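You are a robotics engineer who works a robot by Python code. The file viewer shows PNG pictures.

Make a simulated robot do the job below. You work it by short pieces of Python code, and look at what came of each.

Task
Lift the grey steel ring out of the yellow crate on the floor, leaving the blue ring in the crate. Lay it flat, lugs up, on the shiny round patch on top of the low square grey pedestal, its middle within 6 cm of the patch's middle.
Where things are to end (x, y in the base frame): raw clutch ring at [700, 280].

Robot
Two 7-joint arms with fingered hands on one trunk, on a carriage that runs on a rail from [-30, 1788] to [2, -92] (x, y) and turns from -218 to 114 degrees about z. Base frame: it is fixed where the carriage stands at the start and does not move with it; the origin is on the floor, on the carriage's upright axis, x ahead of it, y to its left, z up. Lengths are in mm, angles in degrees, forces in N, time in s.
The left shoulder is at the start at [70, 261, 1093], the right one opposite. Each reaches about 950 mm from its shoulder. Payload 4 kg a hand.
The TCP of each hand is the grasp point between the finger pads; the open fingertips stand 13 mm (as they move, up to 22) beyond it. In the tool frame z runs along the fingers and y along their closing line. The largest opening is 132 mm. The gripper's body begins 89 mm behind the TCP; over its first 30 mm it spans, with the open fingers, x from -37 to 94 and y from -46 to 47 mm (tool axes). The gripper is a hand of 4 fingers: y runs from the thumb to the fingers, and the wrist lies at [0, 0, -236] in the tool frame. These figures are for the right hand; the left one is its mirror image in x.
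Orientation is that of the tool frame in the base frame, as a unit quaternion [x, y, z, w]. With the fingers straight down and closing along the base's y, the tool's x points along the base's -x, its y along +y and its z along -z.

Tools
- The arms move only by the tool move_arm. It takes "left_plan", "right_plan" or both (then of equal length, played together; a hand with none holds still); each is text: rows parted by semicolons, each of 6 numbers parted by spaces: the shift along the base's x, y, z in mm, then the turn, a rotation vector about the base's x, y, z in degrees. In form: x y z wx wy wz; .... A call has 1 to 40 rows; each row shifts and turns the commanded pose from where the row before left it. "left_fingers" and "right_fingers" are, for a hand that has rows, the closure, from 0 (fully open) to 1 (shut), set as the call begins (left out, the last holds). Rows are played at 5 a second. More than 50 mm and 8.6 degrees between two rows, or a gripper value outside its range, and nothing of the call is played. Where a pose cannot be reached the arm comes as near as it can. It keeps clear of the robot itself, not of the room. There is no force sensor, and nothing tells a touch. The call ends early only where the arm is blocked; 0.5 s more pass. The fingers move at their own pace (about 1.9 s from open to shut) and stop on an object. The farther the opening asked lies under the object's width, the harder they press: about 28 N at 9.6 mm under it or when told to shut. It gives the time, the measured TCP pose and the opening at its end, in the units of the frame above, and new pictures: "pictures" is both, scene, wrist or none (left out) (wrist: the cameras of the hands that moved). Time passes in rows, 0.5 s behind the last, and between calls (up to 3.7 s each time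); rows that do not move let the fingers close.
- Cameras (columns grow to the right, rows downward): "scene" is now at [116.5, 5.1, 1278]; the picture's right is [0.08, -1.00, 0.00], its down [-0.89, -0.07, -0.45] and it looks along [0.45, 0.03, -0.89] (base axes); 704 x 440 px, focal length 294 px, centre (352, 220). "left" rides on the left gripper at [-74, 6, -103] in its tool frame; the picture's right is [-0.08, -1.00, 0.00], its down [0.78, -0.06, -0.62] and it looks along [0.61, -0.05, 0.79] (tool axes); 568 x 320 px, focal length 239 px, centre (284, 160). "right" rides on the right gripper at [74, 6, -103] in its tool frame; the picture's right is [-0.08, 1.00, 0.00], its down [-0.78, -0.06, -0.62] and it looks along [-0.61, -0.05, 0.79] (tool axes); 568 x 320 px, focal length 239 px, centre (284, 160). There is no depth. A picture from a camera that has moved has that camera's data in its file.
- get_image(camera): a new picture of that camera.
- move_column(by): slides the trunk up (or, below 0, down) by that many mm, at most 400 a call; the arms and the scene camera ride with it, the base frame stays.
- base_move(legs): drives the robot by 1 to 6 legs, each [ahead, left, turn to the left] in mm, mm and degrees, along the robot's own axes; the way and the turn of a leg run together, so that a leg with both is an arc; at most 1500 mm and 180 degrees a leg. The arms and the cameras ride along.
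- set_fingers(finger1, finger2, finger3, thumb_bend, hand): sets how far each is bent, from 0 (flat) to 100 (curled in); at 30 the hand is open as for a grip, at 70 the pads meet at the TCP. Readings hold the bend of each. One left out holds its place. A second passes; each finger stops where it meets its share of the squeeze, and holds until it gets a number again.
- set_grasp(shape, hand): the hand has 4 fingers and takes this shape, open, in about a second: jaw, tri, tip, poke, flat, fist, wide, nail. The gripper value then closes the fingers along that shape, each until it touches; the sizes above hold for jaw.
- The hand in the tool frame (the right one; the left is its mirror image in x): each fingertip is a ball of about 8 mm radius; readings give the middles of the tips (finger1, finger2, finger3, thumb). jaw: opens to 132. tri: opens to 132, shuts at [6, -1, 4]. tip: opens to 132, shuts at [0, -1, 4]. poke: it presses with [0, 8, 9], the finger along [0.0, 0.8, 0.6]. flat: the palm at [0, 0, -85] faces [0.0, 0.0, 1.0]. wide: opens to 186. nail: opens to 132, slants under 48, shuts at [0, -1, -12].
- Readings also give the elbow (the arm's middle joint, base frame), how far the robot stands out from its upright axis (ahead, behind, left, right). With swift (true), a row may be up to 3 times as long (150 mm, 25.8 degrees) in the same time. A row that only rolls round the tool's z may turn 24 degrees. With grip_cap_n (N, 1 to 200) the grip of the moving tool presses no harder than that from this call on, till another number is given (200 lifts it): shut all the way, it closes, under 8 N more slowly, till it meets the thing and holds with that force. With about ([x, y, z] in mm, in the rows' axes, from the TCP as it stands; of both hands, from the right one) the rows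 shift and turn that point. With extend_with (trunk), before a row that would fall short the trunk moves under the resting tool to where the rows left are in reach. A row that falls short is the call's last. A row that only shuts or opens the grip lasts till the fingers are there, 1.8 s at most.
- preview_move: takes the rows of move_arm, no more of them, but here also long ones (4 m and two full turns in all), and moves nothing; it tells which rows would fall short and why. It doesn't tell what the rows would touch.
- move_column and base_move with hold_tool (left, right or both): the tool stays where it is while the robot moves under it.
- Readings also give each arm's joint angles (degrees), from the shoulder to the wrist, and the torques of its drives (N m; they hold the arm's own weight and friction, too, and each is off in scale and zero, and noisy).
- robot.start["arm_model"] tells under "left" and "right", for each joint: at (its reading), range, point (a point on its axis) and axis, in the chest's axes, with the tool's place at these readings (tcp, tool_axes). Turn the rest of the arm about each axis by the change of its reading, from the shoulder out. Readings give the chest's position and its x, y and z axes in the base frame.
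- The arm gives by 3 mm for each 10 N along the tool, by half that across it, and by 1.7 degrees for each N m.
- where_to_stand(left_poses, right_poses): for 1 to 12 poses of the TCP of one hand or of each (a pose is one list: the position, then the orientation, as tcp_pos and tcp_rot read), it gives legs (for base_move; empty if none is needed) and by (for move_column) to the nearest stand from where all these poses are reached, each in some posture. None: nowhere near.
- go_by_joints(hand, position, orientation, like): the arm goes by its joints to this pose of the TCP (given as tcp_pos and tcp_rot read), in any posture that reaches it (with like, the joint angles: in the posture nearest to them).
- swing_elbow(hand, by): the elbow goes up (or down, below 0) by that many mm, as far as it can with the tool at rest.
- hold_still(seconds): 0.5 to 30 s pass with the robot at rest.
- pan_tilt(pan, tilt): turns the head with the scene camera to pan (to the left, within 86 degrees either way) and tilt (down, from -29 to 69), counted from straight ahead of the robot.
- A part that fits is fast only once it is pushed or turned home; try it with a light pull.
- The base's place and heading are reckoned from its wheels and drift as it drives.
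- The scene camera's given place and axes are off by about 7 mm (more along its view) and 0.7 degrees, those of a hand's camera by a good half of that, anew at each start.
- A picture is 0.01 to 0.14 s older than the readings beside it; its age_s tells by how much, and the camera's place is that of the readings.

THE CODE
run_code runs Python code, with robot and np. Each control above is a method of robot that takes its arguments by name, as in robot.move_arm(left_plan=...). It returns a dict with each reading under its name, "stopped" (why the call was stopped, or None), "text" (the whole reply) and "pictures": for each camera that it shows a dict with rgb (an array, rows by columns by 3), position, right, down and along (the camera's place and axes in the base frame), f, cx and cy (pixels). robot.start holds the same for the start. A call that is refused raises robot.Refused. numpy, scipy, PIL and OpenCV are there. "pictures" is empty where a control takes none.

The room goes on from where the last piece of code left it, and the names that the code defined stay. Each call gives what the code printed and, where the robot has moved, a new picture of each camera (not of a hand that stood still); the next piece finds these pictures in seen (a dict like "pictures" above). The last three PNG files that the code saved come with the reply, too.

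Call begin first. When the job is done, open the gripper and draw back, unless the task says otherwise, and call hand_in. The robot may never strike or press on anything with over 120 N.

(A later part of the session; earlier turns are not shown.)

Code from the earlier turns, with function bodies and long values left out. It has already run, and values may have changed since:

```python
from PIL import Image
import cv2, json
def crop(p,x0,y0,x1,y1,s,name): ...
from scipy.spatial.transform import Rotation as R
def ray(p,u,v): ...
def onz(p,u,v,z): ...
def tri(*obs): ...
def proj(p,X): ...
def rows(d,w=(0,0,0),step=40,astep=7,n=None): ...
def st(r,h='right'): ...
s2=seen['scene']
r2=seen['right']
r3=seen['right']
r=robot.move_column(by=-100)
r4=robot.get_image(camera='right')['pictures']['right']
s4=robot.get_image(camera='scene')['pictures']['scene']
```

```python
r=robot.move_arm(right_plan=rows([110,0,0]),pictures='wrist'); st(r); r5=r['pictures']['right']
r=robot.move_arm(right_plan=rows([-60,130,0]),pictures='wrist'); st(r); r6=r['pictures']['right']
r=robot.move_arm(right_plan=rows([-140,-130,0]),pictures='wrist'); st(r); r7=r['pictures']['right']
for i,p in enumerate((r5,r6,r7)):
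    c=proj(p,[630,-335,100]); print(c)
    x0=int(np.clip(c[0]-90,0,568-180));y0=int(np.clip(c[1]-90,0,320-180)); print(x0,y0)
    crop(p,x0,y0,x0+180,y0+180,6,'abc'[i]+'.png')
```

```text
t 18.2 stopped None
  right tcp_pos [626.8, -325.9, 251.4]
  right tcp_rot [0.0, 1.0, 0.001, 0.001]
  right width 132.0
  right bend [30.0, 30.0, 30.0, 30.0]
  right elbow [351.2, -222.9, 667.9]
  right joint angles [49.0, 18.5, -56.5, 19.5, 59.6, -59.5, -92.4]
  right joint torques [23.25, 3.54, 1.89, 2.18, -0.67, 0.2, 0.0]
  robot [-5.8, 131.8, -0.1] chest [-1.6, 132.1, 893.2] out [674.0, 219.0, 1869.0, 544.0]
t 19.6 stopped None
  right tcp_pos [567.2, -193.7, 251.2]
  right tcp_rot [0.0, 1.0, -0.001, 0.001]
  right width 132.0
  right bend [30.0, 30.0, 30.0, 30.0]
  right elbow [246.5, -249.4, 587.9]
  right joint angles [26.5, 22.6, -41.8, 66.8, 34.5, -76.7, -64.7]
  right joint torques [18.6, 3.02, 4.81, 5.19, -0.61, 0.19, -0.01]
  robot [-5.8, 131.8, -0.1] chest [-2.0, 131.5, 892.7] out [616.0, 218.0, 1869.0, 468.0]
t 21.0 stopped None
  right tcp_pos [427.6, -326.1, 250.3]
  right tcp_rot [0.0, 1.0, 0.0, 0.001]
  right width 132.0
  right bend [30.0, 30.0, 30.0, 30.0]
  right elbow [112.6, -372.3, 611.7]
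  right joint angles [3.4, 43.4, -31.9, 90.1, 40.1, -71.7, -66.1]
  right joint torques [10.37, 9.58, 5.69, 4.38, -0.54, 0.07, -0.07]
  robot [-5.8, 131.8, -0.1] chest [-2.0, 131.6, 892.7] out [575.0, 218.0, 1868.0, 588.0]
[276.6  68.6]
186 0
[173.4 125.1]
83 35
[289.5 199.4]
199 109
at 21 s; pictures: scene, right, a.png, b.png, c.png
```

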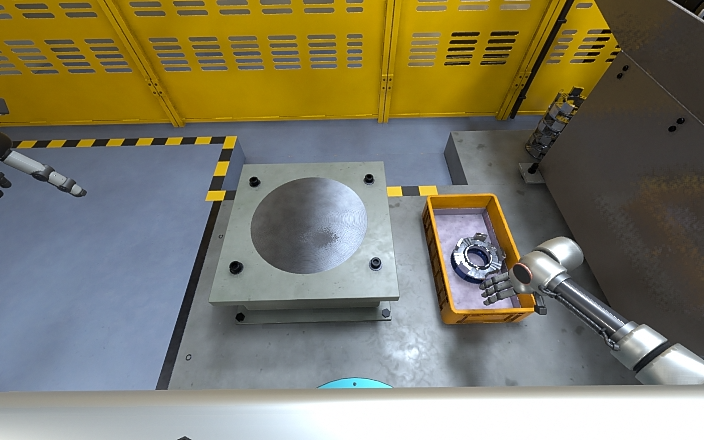

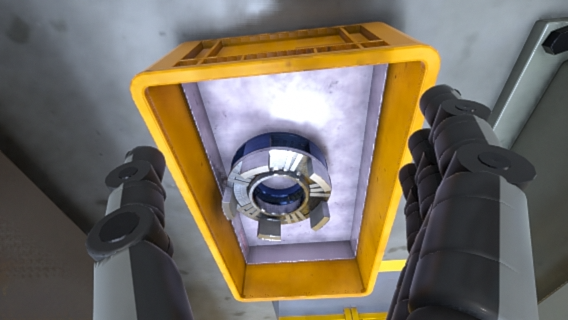

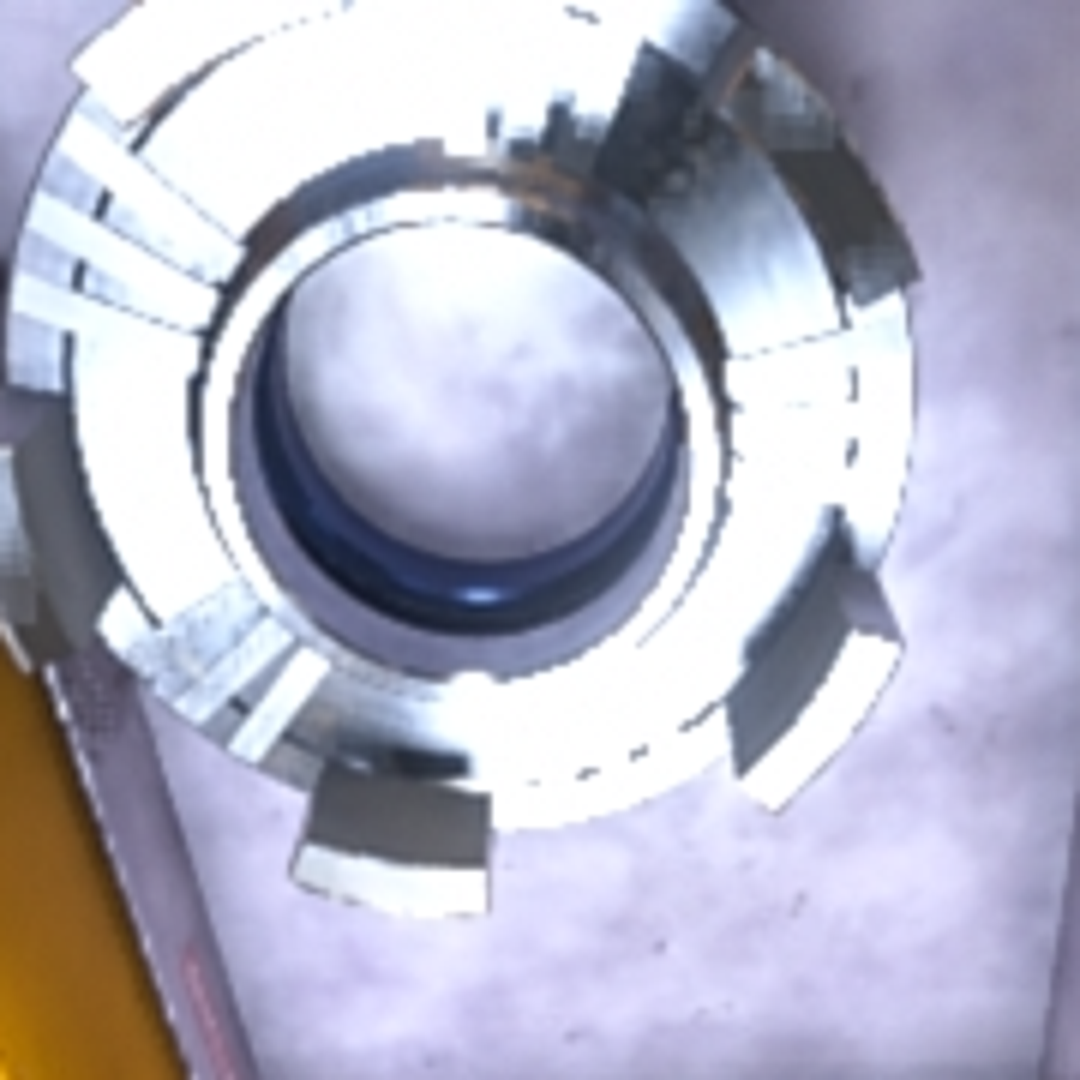

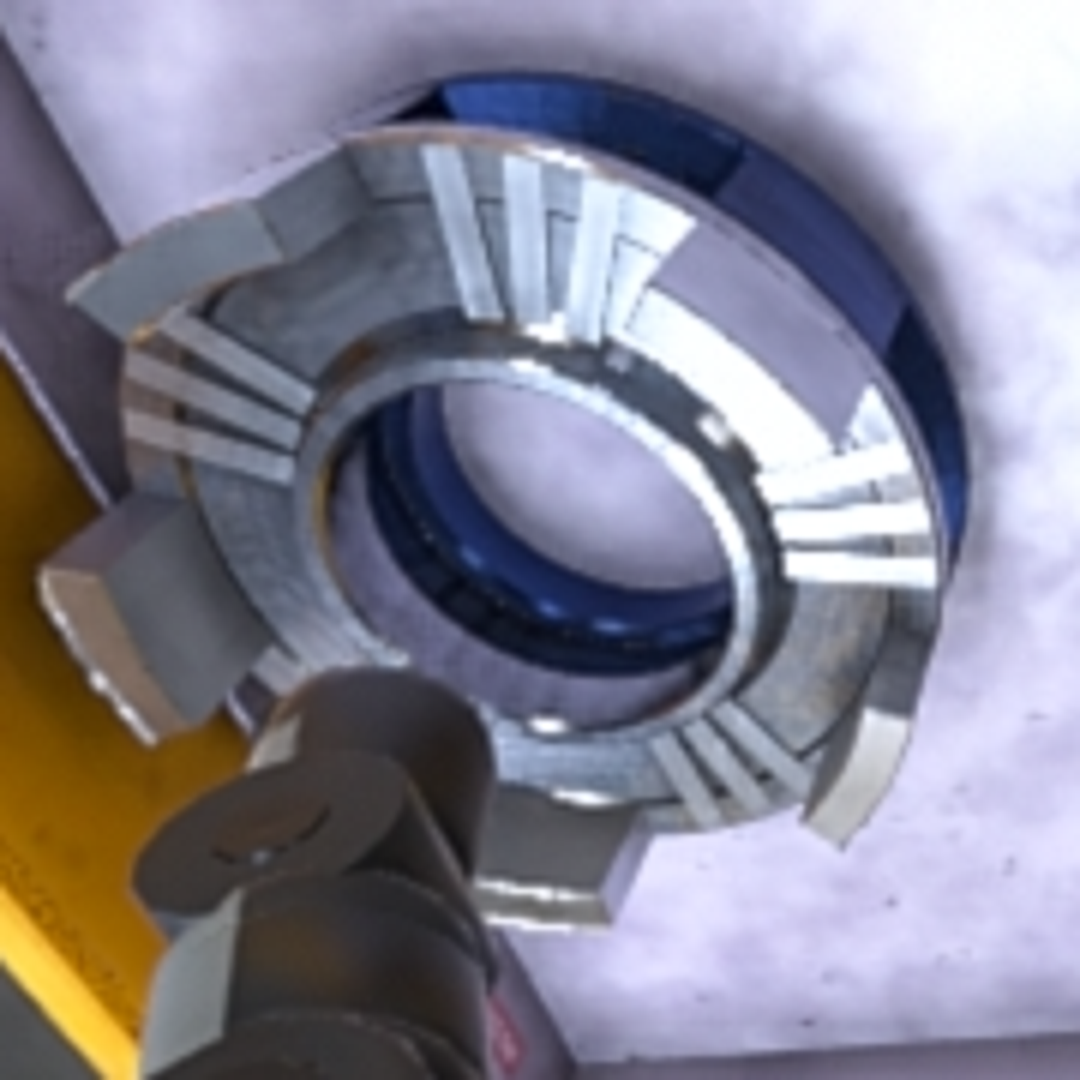

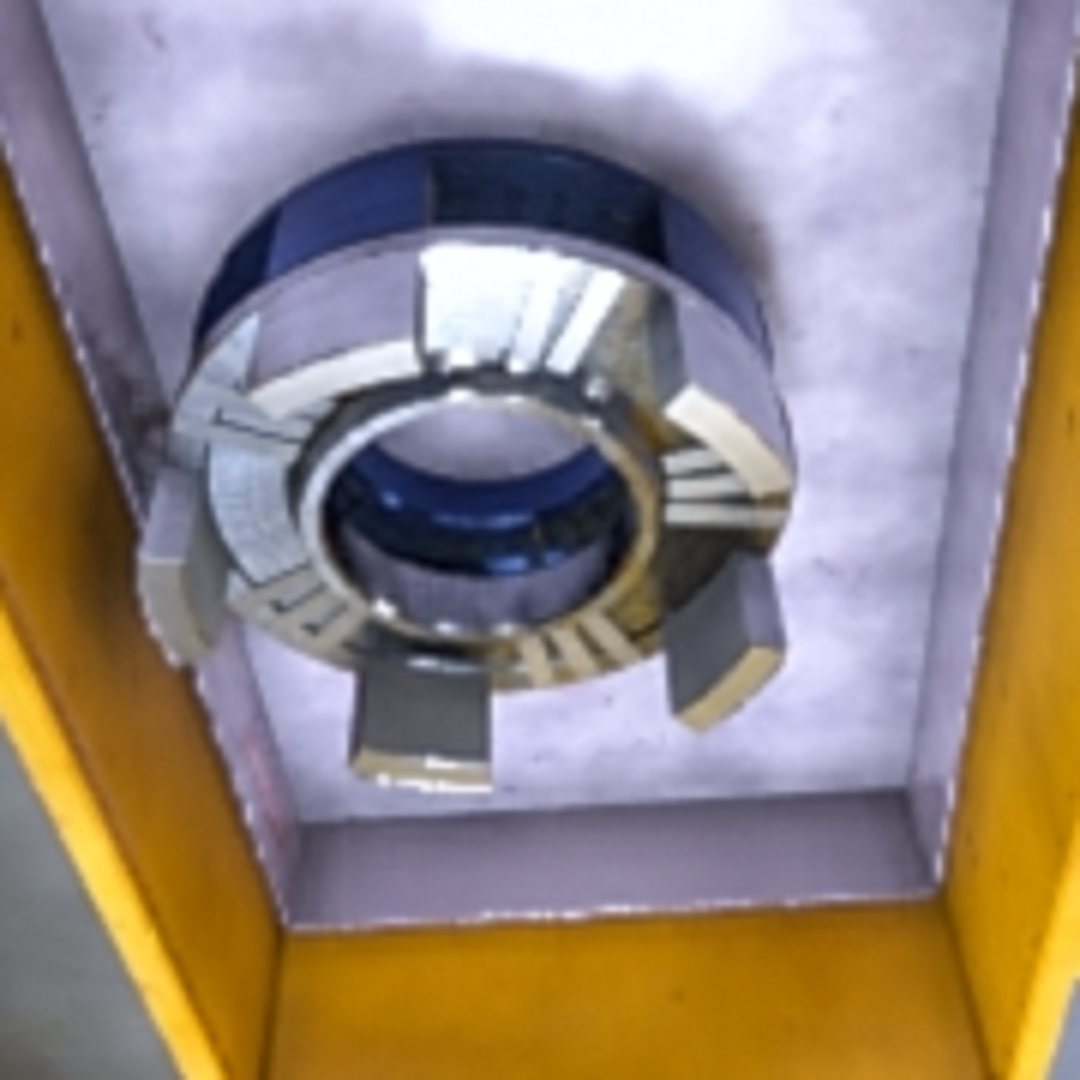

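```python
V={4:(r4,190,40,6),5:(r5,186,0,6),6:(r6,83,35,6),7:(r7,199,109,6)}
def T(**k):
    obs=[]
    for n,(u,v) in k.items():
        p,x0,y0,s=V[int(n[1:])];obs.append((p,x0+u/s,y0+v/s))
    return tri(*obs)
pts=dict(
Aor=T(v4=(508,962),v5=(490,912),v6=(610,925),v7=(492,790)),
Aol=T(v4=(340,935),v5=(290,878),v7=(352,773)),
Air=T(v4=(505,930),v5=(488,868),v6=(605,895),v7=(490,765)),
Abase=T(v4=(508,838),v5=(490,795),v7=(492,675)),
Bon=T(v4=(857,775),v5=(903,645),v6=(912,718),v7=(785,655)),
Bof=T(v4=(752,888),v5=(775,812),v6=(840,850),v7=(697,730)),
Bif=T(v4=(722,865),v5=(740,778),v6=(805,822),v7=(675,713)),
Con=T(v4=(73,632),v6=(40,570),v7=(140,562)),
Cof=T(v4=(130,790),v6=(152,745),v7=(178,665)),
Dor=T(v4=(392,303),v6=(252,203),v7=(412,340)),
Dol=T(v5=(72,68),v6=(68,297),v7=(248,392)),
Eol=T(v4=(742,378),v6=(648,285),v7=(692,385)),
Eor=T(v5=(920,275),v6=(830,445),v7=(790,480)),
Ebase=T(v6=(695,220),v7=(672,290),v4=(722,300)),
bluebot=T(v6=(745,145),v7=(662,192),v4=(706,226)),
bluebotD=T(v7=(428,150),v4=(425,165)),
)
for k,v in pts.items(): print(k,v)
from scipy.optimize import least_squares
Q=np.array([pts[k][0] for k in ['Aor','Aol','Bon','Bof','Con','Cof','Dor','Dol','Eol','Eor']])
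f=least_squares(lambda a:np.hypot(Q[:,0]-a[0],Q[:,1]-a[1])-a[2],[630,-335,85]);print(f.x,f.fun)
print(np.degrees(np.arctan2(Q[:,1]-f.x[1],Q[:,0]-f.x[0])))
print('rim far',tri((r4,226,277),(r7,241,301),(r3,233,232)),tri((r4,378,270),(r7,370,296),(r3,364,224)))
print('floor far',tri((r4,241,218.5),(r7,199+300/6,109+825/6)),tri((r4,355,212),(r7,199+905/6,109+790/6)))
```

```text
Aor (array([ 736.3, -357.3,  101.8]), [0.9, 0.9, 0.6, 0.3])
Aol (array([ 721.5, -398.3,  104. ]), [0.7, 0.4, 0.4])
Air (array([ 727.7, -357. ,   98.9]), [1.1, 1.8, 1.4, 0.4])
Abase (array([ 726.7, -357.6,   66.6]), [0.7, 0.3, 0.7])
Bon (array([ 680.3, -270.3,  100.2]), [1.1, 1.1, 0.9, 0.6])
Bof (array([ 717.4, -294.7,   98.6]), [0.6, 1.0, 1.2, 0.9])
Bif (array([ 709.1, -301.6,   97.9]), [1.1, 1.1, 0.8, 0.7])
Con (array([ 628.4, -440.8,  100.3]), [0.8, 0.3, 0.5])
Cof (array([ 673.7, -441.2,   99.8]), [0.2, 1.0, 0.9])
Dor (array([ 560.6, -361.3,   99.4]), [0.4, 0.3, 0.6])
Dol (array([ 573.7, -401.8,   99.9]), [0.1, 0.8, 0.8])
Eol (array([ 580.4, -297. ,   98.8]), [0.4, 0.4, 0.8])
Eor (array([ 613.2, -271.6,   99.5]), [0.6, 0.6, 0.6])
Ebase (array([ 579.7, -298.3,   62.9]), [1.0, 0.8, 0.3])
bluebot (array([ 577.3, -297.9,   21.8]), [0.6, 1.3, 1.0])
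bluebotD (array([ 561.3, -361.5,   15.9]), [0.6, 0.6])
[ 648.3 -353.5   88.9] [-0.7 -3.   0.3  1.8  0.7  2.4 -0.9 -0.  -0.6  0.2]
[  -2.5  -31.5   69.    40.4 -102.8  -73.8 -174.9 -147.1  140.2  113.2]
rim far (array([ 891.8, -460.8,  141.9]), [1.8, 5.5, 3.7]) (array([ 889.9, -185.7,  140.2]), [1.6, 0.5, 1.9])
floor far (array([ 876.3, -449.2,   22.4]), [0.2, 0.2]) (array([ 879.9, -201.1,   16.7]), [0.7, 0.7])
at 21 s; pictures: none, as the robot has not moved
```

```python
C=np.array([648.3,-353.5])
def fitcirc(obs,x0):
    # obs: list of (view, [(u,v)...]) in crop coordinates
    def res(a):
        out=[]
        for n,L in obs:
            p,xx,yy,s=V[n]
            for u,v in L:
                X=onz(p,xx+u/s,yy+v/s,a[2]); out.append(np.hypot(X[0]-a[0],X[1]-a[1])-a[3])
        return out
    f=least_squares(res,x0);return f.x,np.round(f.fun,1)
print('hub top inner',fitcirc([(4,[(480,455),(300,620),(678,610),(500,772),(380,485),(610,495)]),(5,[(460,220),(230,440),(692,450),(480,680),(300,280),(300,625)]),(6,[(460,378),(328,500),(735,600),(560,730),(620,425)]),(7,[(470,402),(325,520),(640,510),(480,630)])],[648,-353,80,43]))
print('hub top outer',fitcirc([(4,[(480,432),(275,620),(700,610)]),(5,[(460,185),(202,440),(722,450)]),(6,[(460,357),(308,500),(758,600)]),(7,[(470,392),(300,520),(662,510)])],[648,-353,80,43]))
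print('hub base outer',fitcirc([(4,[(440,388),(330,450),(620,425),(700,520)]),(5,[(420,145),(300,200),(245,245),(700,300)]),(6,[(460,308),(350,350),(620,355),(760,470),(790,600),(770,660)])],[648,-353,65,50]))
print('hole bottom',fitcirc([(4,[(500,718),(400,695),(600,690)]),(5,[(480,635),(350,595),(610,585)]),(6,[(600,673),(480,650),(400,580),(365,480)]),(7,[(490,577),(400,560),(580,555)])],[648,-353,58,43]))
def overlay(n,circs,name):
    p,x0,y0,s=V[n]
    im=cv2.resize(p['rgb'][y0:y0+180,x0:x0+180],None,fx=s,fy=s,interpolation=cv2.INTER_CUBIC).copy()
    for (rad,z,col) in circs:
        for a in np.radians(np.arange(0,360,3)):
            u,v=proj(p,[C[0]+rad*np.cos(a),C[1]+rad*np.sin(a),z]);cv2.circle(im,(int((u-x0)*s),int((v-y0)*s)),2,col,-1)
    Image.fromarray(im).save(name)
```

```text
hub top inner (array([ 650. , -353.9,   74.6,   45.1]), array([-0.7,  0.2, -1.2,  0.7, -1.2, -1.1,  1.7, -0. ,  0.6, -1.9,  0.7,
        1.7,  0.2, -1.4, -0.6,  1.8, -0.4,  2.3, -1.8,  0.5, -0.2]))
hub top outer (array([ 650. , -353.7,   74. ,   50.3]), array([-0.8,  1.2, -1.4,  1.9,  0.4,  1. , -0.8, -2.1, -0.9,  0.1,  0.3,
        1.1]))
hub base outer (array([ 649.2, -353.7,   66.2,   55.1]), array([ 1. , -1.5, -0.2, -1.9,  1.4, -0.3,  0.3,  0.2,  0.9, -0.4, -1.2,
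        1. ,  0.2,  0.4]))
hole bottom (array([ 647.7, -354.2,   59.2,   42.7]), array([-0.1,  0.3,  0.1, -0.4, -0.5,  0.4, -0.3,  2.6,  1.2, -1.1, -1.6,
       -1.5,  0.8]))
at 21 s; pictures: none, as the robot has not moved
```

```python
r=robot.move_arm(right_plan=rows([80,120,200])); st(r)
def toolcam(p,r,h='right'):
    Rm=R.from_quat(r[h+'_tcp_rot']).as_matrix();t=np.array(r[h+'_tcp_pos'])
    q=dict(p);q['position']=Rm.T@(p['position']-t)
    for k in ('right','down','along'): q[k]=Rm.T@p[k]
    return q
def onx(q,u,v,x):
    o,d=ray(q,u,v);return o+d*(x-o[0])/d[0]
g=robot.get_image(camera='right');q=toolcam(g['pictures']['right'],r)
print(q['position'])
for uv,x in [((465,108),33),((492,160),34),((127,172),10),((118,230),12)]: print(uv,onx(q,*uv,x))
print(proj(q,np.array(r['right_fingertips'])))
ims=[g['pictures']['right']['rgb']]
r=robot.set_grasp(shape='wide',hand='right');print(r['right_width'],r['right_bend'],r['right_fingertips'])
ims.append(robot.get_image(camera='right')['pictures']['right']['rgb'])
Image.fromarray(np.vstack(ims)).resize((1136,1280),Image.BICUBIC).save('a.png')
```

```text
t 22.7 stopped None
  right tcp_pos [505.9, -205.5, 451.8]
  right tcp_rot [0.0, 1.0, -0.001, 0.001]
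  right width 132.0
  right bend [30.0, 30.0, 30.0, 30.0]
  right elbow [204.1, -358.4, 631.1]
  right joint angles [22.6, 40.6, -35.2, 112.3, 47.1, -103.7, -47.9]
  right joint torques [14.98, 7.12, 7.0, 5.14, -0.6, 0.19, -0.08]
  robot [-5.8, 131.8, -0.1] chest [-2.1, 131.6, 892.4] out [575.0, 218.0, 1869.0, 574.0]
[  73.5    4.4 -103.2]
(465, 108) [ 33.   62.3 -28.9]
(492, 160) [ 34.   51.8 -57.6]
(127, 172) [ 10.  -69.8 -23.6]
(118, 230) [ 12.  -54.5 -56. ]
[[438.8  94.3]
 [423.8 135.7]
 [414.5 168.5]
 [151.4 154. ]]
184.5 [3.0, 3.0, 3.0, 0.0] [[22.6, 101.2, -12.1], [-0.4, 101.4, -11.4], [-23.4, 100.8, -11.9], [-0.1, -100.9, -15.4]]
at 24 s; pictures: scene, right, a.png
```

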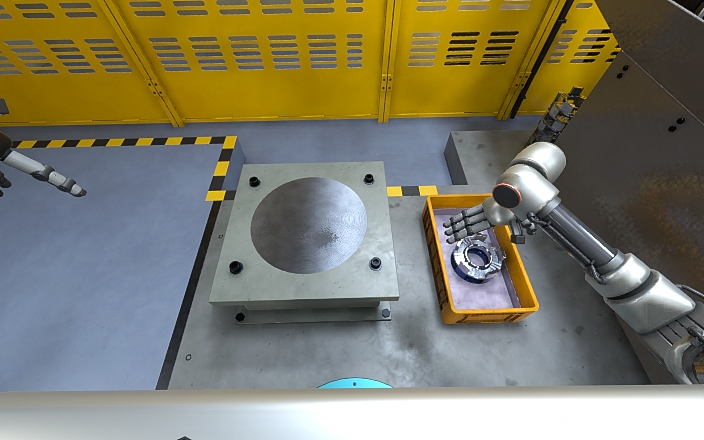

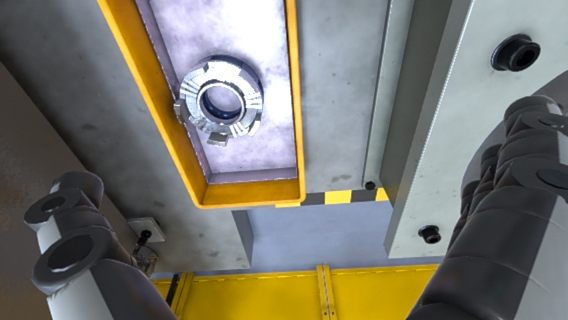

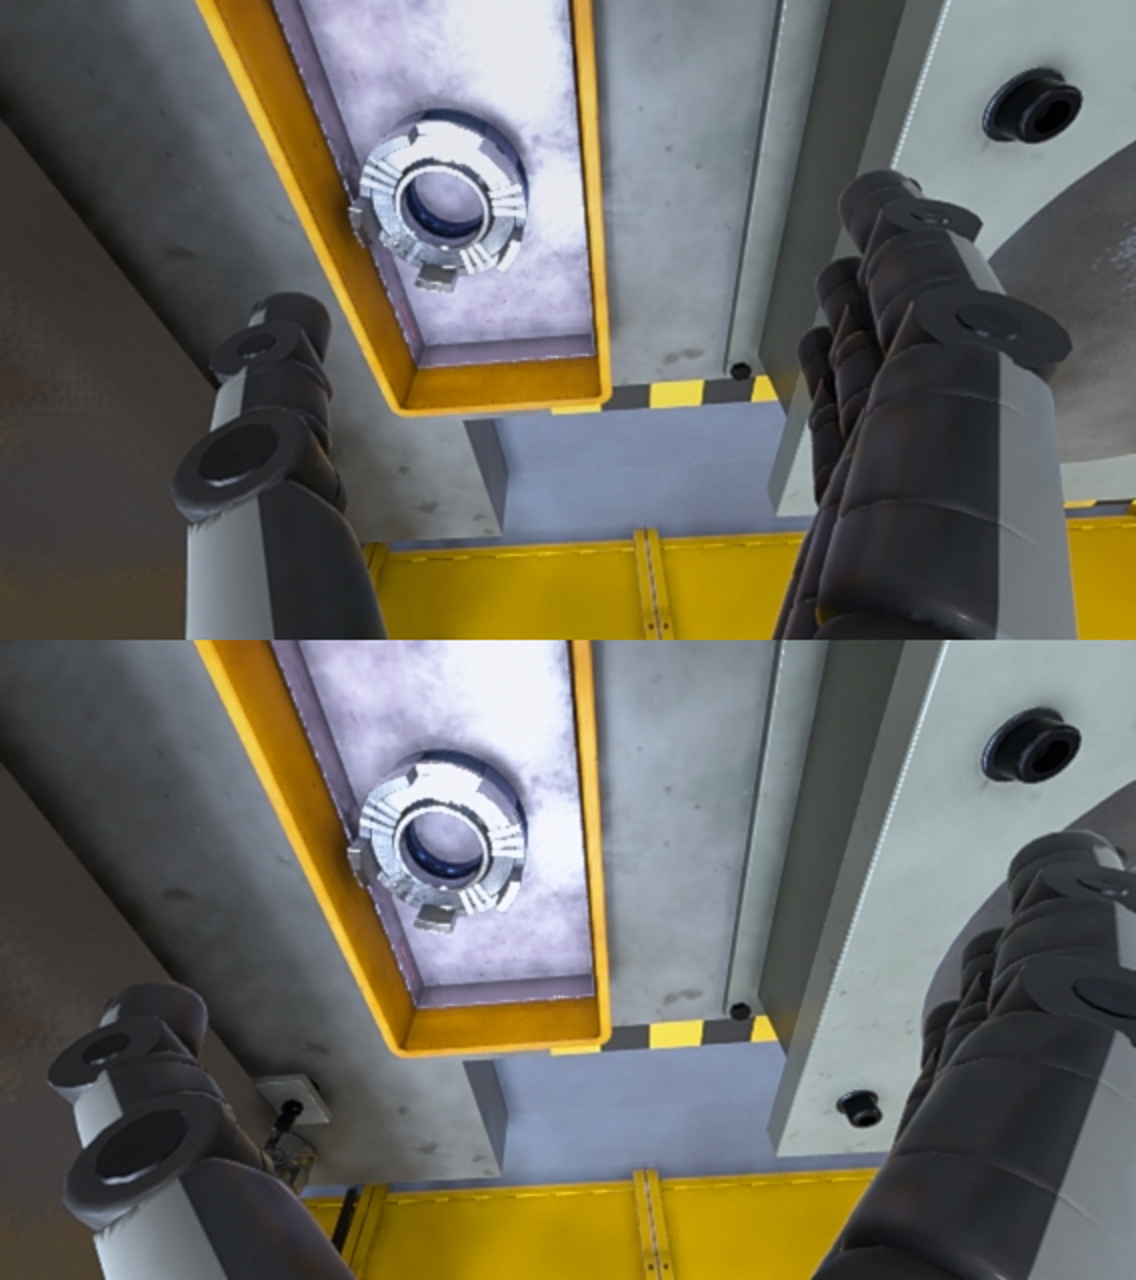

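```python
for uv,x in [((552,121),33),((555,175),34),((52,204),10),((65,256),12)]: print(uv,onx(q,*uv,x))
r=robot.set_grasp(shape='jaw',hand='right')
ims=[]
for c in (0.25,0.5,0.66,0.85):
    r=robot.move_arm(right_plan=rows([0,0,0],n=3),right_fingers=c,pictures='wrist')
    print(c,r['right_width'],r['right_bend'],r['right_fingertips'])
    ims.append(r['pictures']['right']['rgb'])
Image.fromarray(np.vstack([np.hstack(ims[:2]),np.hstack(ims[2:])])).resize((1704,960),Image.BICUBIC).save('a.png')
```

```text
(552, 121) [ 33.   80.5 -40.5]
(555, 175) [ 34.   61.  -63.8]
(52, 204) [ 10.  -90.9 -40.6]
(65, 256) [ 12.  -66.1 -64.5]
0.25 98.4 [40.0, 40.0, 40.0, 41.0] [[23.1, 57.4, 5.9], [0.2, 55.9, 6.8], [-22.9, 56.7, 6.1], [1.0, -59.4, 3.7]]
0.5 67.3 [50.0, 50.0, 50.0, 49.0] [[23.7, 41.1, 4.8], [0.1, 41.6, 4.6], [-23.2, 41.4, 4.8], [0.7, -43.5, 4.3]]
0.66 43.8 [57.0, 57.0, 57.0, 57.0] [[23.0, 29.9, 5.6], [-0.6, 29.7, 4.7], [-23.0, 30.3, 4.4], [0.0, -30.3, 4.2]]
0.85 19.6 [64.0, 64.0, 64.0, 65.0] [[23.4, 16.9, 5.0], [1.0, 16.5, 4.9], [-23.2, 16.8, 5.3], [0.7, -15.9, 1.5]]
at 31 s; pictures: scene, right, a.png
```

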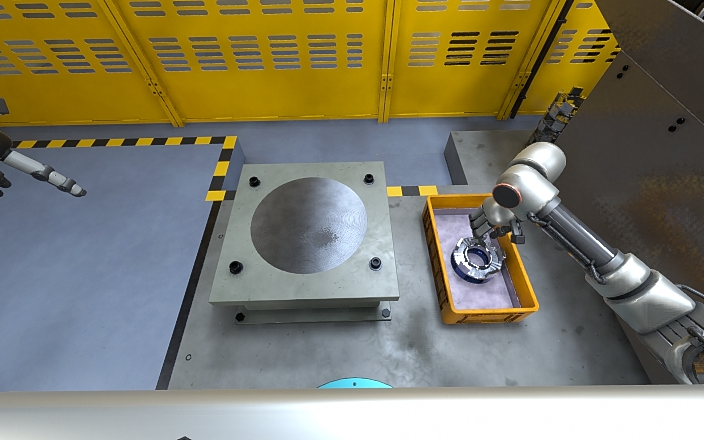

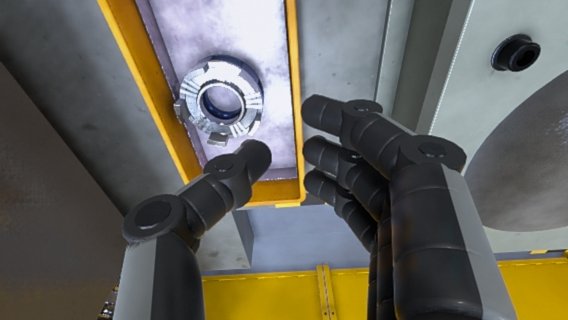

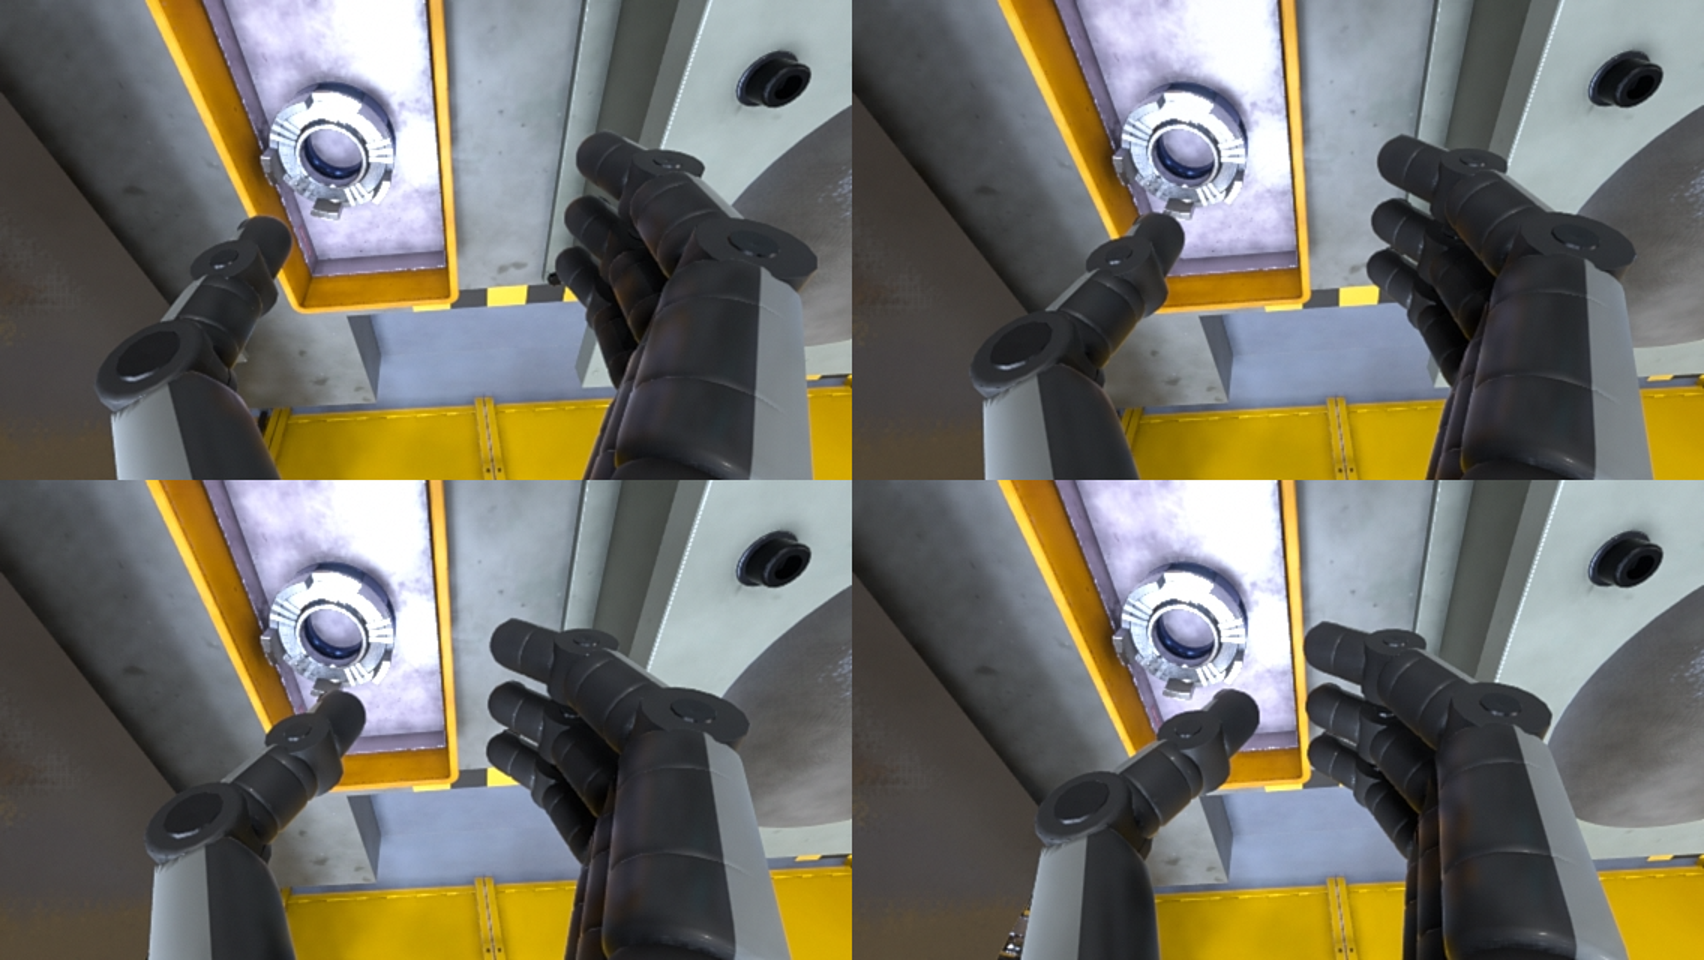

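```python
cur=r
def Rtool(ang,tilt=0):
    a=np.radians(ang);y=np.array([np.cos(a),np.sin(a),0]);z=np.array([0,0,-1.]);x=np.cross(y,z)
    return R.from_matrix(np.c_[x,y,z])*R.from_euler('x',tilt,degrees=True)
def plan_to(pos,rot=None,step=30,astep=6,h='right'):
    d=np.array(pos,float)-np.array(cur[h+'_tcp_pos'])
    w=np.zeros(3) if rot is None else (rot*R.from_quat(cur[h+'_tcp_rot']).inv()).as_rotvec(degrees=True)
    return rows(d,w,step,astep)
def go(pos,rot=None,step=30,astep=6,**k):
    global cur
    cur=robot.move_arm(right_plan=plan_to(pos,rot,step,astep),**k);st(cur);return cur
C=np.array([648.8,-353.7]);ANG=19.0
u=np.array([np.cos(np.radians(ANG)),np.sin(np.radians(ANG))])
G=C-63*u;print(G)
cur=robot.move_column(by=-160);st(cur);st(cur,'left')
print(robot.preview_move(right_plan=plan_to([*G,230],Rtool(ANG))+';0 0 -160 0 0 0')['text'])
```

```text
[ 589.2 -374.2]
t 33.5 stopped None
  right tcp_pos [505.2, -205.1, 292.1]
  right tcp_rot [0.0, 1.0, 0.0, 0.001]
  right width 20.0
  right bend [64.0, 64.0, 64.0, 64.0]
  right elbow [205.0, -358.5, 470.1]
  right joint angles [22.7, 40.9, -35.4, 112.3, 47.4, -103.4, -47.8]
  right joint torques [14.69, 6.2, 6.72, 4.79, -0.73, 0.22, -0.04]
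  robot [-5.8, 131.8, -0.1] chest [-1.7, 132.2, 733.0] out [575.0, 219.0, 1869.0, 575.0]
t 33.5 stopped None
  left tcp_pos [472.6, 710.2, 516.5]
  left tcp_rot [0.0, 1.0, 0.0, 0.0]
  left width 131.9
  left bend [30.0, 30.0, 30.0, 30.0]
  left elbow [135.0, 756.5, 700.1]
  left joint angles [46.8, 82.1, -39.5, 109.5, 87.5, -99.0, 114.7]
  left joint torques [10.9, 12.55, 8.97, 0.84, -0.94, 0.35, 0.06]
  robot [-5.8, 131.8, -0.1] chest [-1.7, 132.2, 733.0] out [575.0, 219.0, 1869.0, 575.0]
every row is in reach
right fingertips at the last pose, as now bent (base frame): [[599.0, -347.0, 64.0], [607.0, -368.0, 64.0], [614.0, -390.0, 64.0], [572.0, -381.0, 66.0]]
at 33 s; pictures: scene, right, left
```

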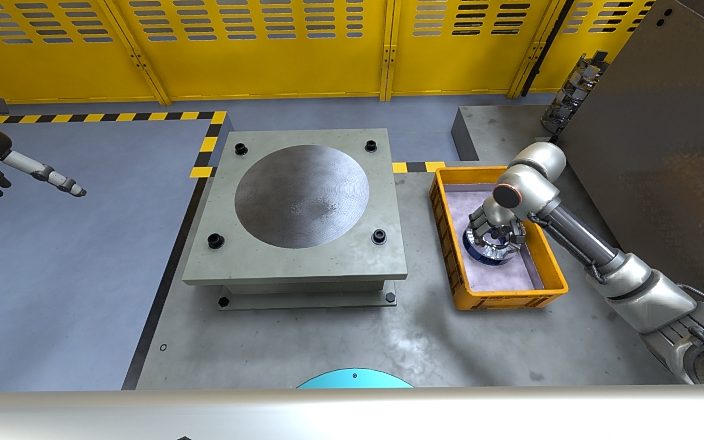

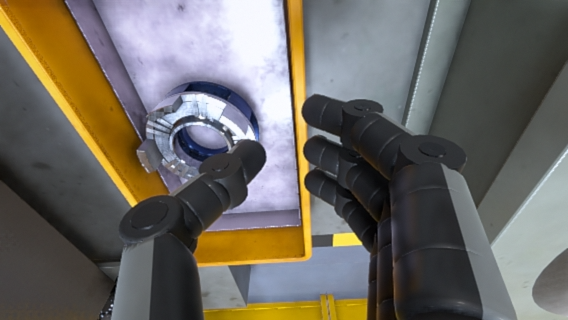

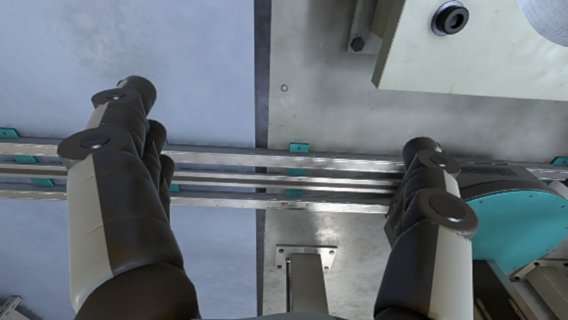

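```python
go([*G,230],Rtool(ANG),right_fingers=0.32)
go([*G,150],Rtool(ANG),step=20,pictures='both')
def show(p,name,circs=((89,100),(89,64),(44,74),(43,58)),box=(100,0,470,260),s=3,pts=()):
    x0,y0,x1,y1=box
    im=cv2.resize(p['rgb'][y0:y1,x0:x1],None,fx=s,fy=s,interpolation=cv2.INTER_CUBIC).copy()
    cols=[(255,0,0),(0,255,0),(255,0,255),(255,255,0)]
    for (rad,z),col in zip(circs,cols):
        for a in np.radians(np.arange(0,360,4)):
            uu,vv=proj(p,[C[0]+rad*np.cos(a),C[1]+rad*np.sin(a),z]);cv2.circle(im,(int((uu-x0)*s),int((vv-y0)*s)),1,col,-1)
    for X in pts:
        uu,vv=proj(p,X);cv2.circle(im,(int((uu-x0)*s),int((vv-y0)*s)),4,(0,255,255),-1)
    Image.fromarray(im).save(name)
def tips(r=None):
    r=r or cur
    return R.from_quat(r['right_tcp_rot']).apply(r['right_fingertips'])+r['right_tcp_pos']
r8=cur['pictures']['right']
show(r8,'a.png',pts=tips(),box=(130,0,500,260))
print(tips())
```

```text
t 36.3 stopped None
  right tcp_pos [589.9, -372.9, 229.5]
  right tcp_rot [0.581, 0.814, 0.002, -0.003]
  right width 88.5
  right bend [43.0, 43.0, 43.0, 44.0]
  right elbow [249.5, -331.2, 475.8]
  right joint angles [30.3, 34.4, -22.1, 71.6, 40.4, -92.7, -12.1]
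  right joint torques [18.82, 8.77, 5.28, 5.64, -0.77, 0.18, -0.01]
  robot [-5.8, 131.8, -0.1] chest [-1.9, 132.2, 733.0] out [671.0, 219.0, 1869.0, 549.0]
t 37.5 stopped None
  right tcp_pos [588.5, -375.7, 149.3]
  right tcp_rot [0.581, 0.814, -0.002, -0.001]
  right width 88.5
  right bend [43.0, 43.0, 43.0, 44.0]
  right elbow [262.6, -303.6, 462.9]
  right joint angles [31.7, 30.0, -26.2, 55.9, 38.5, -80.1, -16.8]
  right joint torques [19.7, 7.94, 4.57, 5.78, -0.74, 0.17, 0.02]
  robot [-5.8, 131.8, -0.1] chest [-1.9, 132.3, 733.0] out [670.0, 218.0, 1869.0, 550.0]
[[ 630.9 -337.3  143.6]
 [ 638.9 -358.7  143. ]
 [ 647.  -380.7  142.7]
 [ 537.9 -393.1  145.4]]
at 37 s; pictures: scene, right, a.png
```

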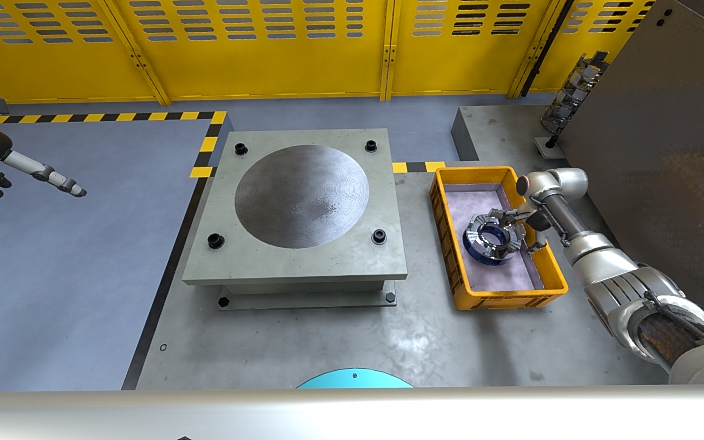

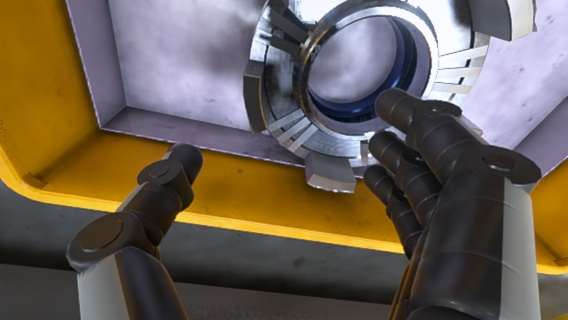

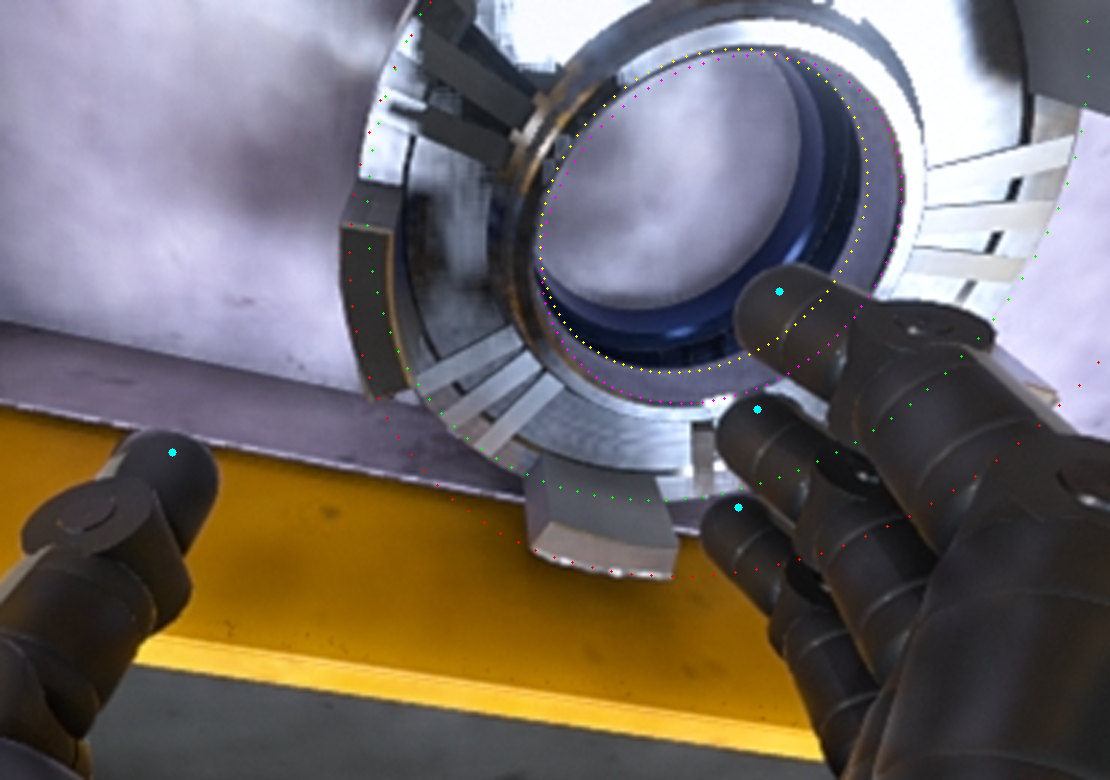

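```python
L=[onz(r8,130+a/3,b/3,100) for a,b in [(341,226),(391,233),(375,400),(408,388),(343,310),(392,310)]];print(np.array(L))
top=(L[4]+L[5])/2;print(top)
th=tips()[3];d=top[:2]-th[:2];print(d)
P=np.array(cur['right_tcp_pos']);go([P[0]+d[0],P[1]+d[1],122],Rtool(ANG),step=15)
z0=cur['right_tcp_pos'][2]
for i in range(1,10):
    cur=robot.move_arm(right_plan='0 0 -2 0 0 0')
    print(i,round(z0-2*i,1),cur['right_tcp_pos'],tips()[3],cur['right_fingertips'][3],cur['right_joint torques'],cur['stopped'])
    if cur['right_tcp_pos'][2]-(z0-2*i)>2.0: break
r9=robot.get_image(camera='right')['pictures']['right'];show(r9,'a.png',pts=tips(),box=(130,0,500,260))
```

```text
[[ 558.  -360.8  100. ]
 [ 568.5 -359.6  100. ]
 [ 572.6 -401.4  100. ]
 [ 579.9 -396.   100. ]
 [ 561.3 -379.6  100. ]
 [ 572.1 -376.8  100. ]]
[ 566.7 -378.2  100. ]
[28.8 14.9]
t 38.6 stopped None
  right tcp_pos [618.0, -362.3, 122.2]
  right tcp_rot [0.581, 0.814, 0.001, 0.001]
  right width 88.5
  right bend [43.0, 43.0, 43.0, 44.0]
  right elbow [316.7, -265.1, 486.8]
  right joint angles [40.9, 23.5, -31.0, 36.2, 39.0, -71.1, -21.6]
  right joint torques [21.93, 5.9, 3.66, 4.93, -0.69, 0.06, 0.02]
  robot [-5.8, 131.8, -0.1] chest [-1.8, 132.2, 733.0] out [700.0, 219.0, 1869.0, 536.0]
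1 120.2 [618.5, -360.6, 119.5] [ 567.9 -378.   115.2] [0.0, -53.5, 4.1] [21.22, 5.71, 2.98, 5.21, -0.74, 0.18, 0.03] None
2 118.2 [618.4, -360.8, 118.4] [ 567.8 -378.2  114.1] [0.0, -53.5, 4.1] [22.19, 5.53, 2.76, 4.84, -0.66, 0.14, 0.06] None
3 116.2 [618.4, -360.0, 116.7] [ 567.8 -377.4  112.4] [0.0, -53.5, 4.1] [22.41, 5.0, 2.51, 4.72, -0.54, 0.22, -0.04] None
4 114.2 [616.7, -360.3, 115.0] [ 566.1 -377.7  110.8] [0.0, -53.5, 4.1] [22.41, 5.5, 2.67, 5.15, -0.65, 0.16, -0.02] None
5 112.2 [618.4, -359.8, 111.7] [ 567.8 -377.2  107.4] [0.0, -53.5, 4.1] [21.96, 5.88, 3.0, 4.46, -0.69, 0.12, 0.03] None
6 110.2 [617.0, -360.6, 111.0] [ 566.4 -378.   106.7] [0.0, -53.5, 4.1] [22.6, 5.14, 2.53, 4.71, -0.6, 0.24, -0.06] None
7 108.2 [618.1, -361.1, 110.3] [ 567.5 -378.5  105.9] [0.0, -53.5, 4.1] [22.29, 5.55, 2.74, 4.2, -0.69, 0.11, 0.0] None
at 42 s; pictures: scene, right, a.png
```

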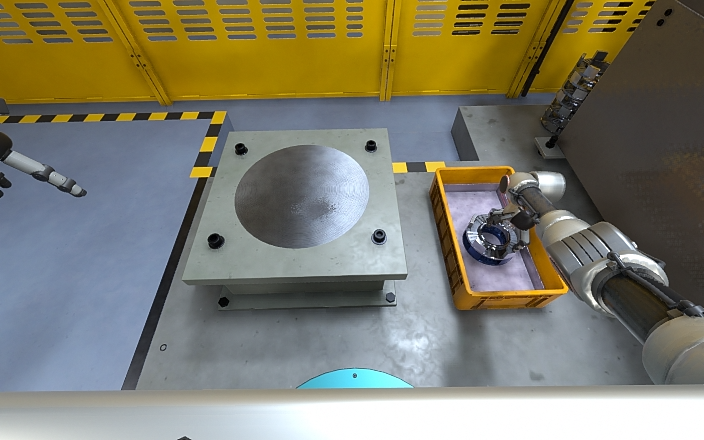

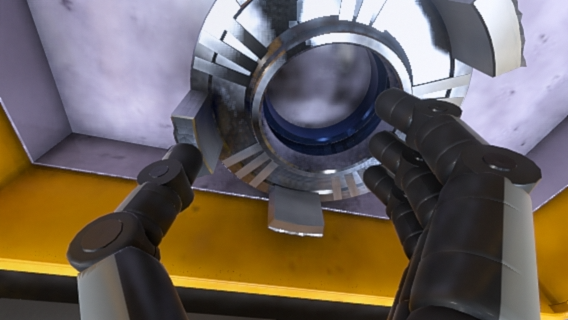

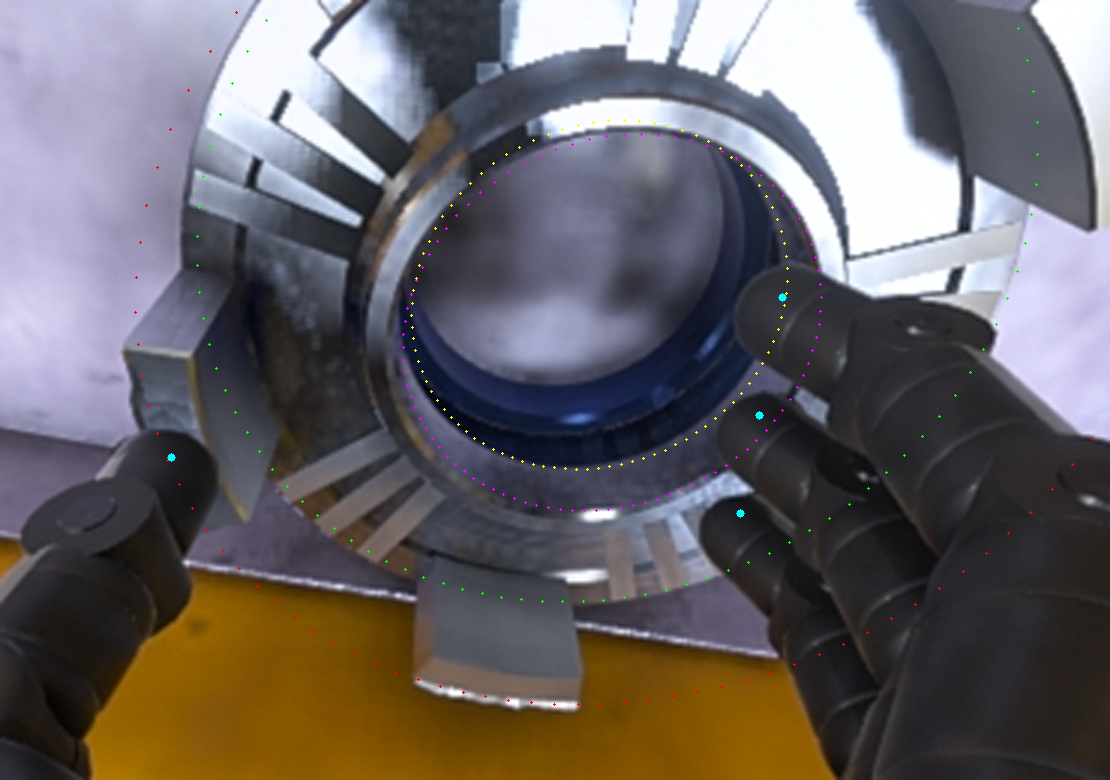

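```python
for i in range(2):
    cur=robot.move_arm(right_plan='0 0 -1.5 0 0 0')
    print(round(108.2-1.5*(i+1),1),cur['right_tcp_pos'],cur['right_tcp_rot'],tips()[3],cur['right_fingertips'][3],cur['right_joint torques'],cur['stopped'])
r10=robot.get_image(camera='right')['pictures']['right'];show(r10,'a.png',pts=tips(),box=(130,0,500,260))
cur=robot.move_arm(right_plan=rows([0,0,20],n=2));st(cur)
```

```text
106.7 [616.9, -361.9, 107.0] [0.581, 0.814, 0.001, 0.002] [ 566.3 -379.3  102.7] [0.0, -53.5, 4.1] [22.17, 4.5, 2.34, 3.71, -0.49, 0.11, 0.01] None
105.2 [616.5, -360.4, 106.4] [0.581, 0.814, -0.001, 0.001] [ 564.2 -378.7  102.9] [-0.3, -55.4, 3.5] [21.75, 4.05, 1.81, 3.88, -0.44, 0.18, 0.03] None
t 44.0 stopped None
  right tcp_pos [617.5, -361.2, 125.0]
  right tcp_rot [0.581, 0.814, 0.001, 0.002]
  right width 90.3
  right bend [43.0, 43.0, 43.0, 43.0]
  right elbow [313.1, -263.9, 486.2]
  right joint angles [40.3, 23.8, -30.0, 37.7, 38.2, -72.1, -21.2]
  right joint torques [22.23, 5.32, 2.87, 4.95, -0.55, 0.23, -0.03]
  robot [-5.8, 131.8, -0.1] chest [-1.8, 132.2, 732.9] out [699.0, 219.0, 1869.0, 536.0]
at 44 s; pictures: scene, right, a.png
```

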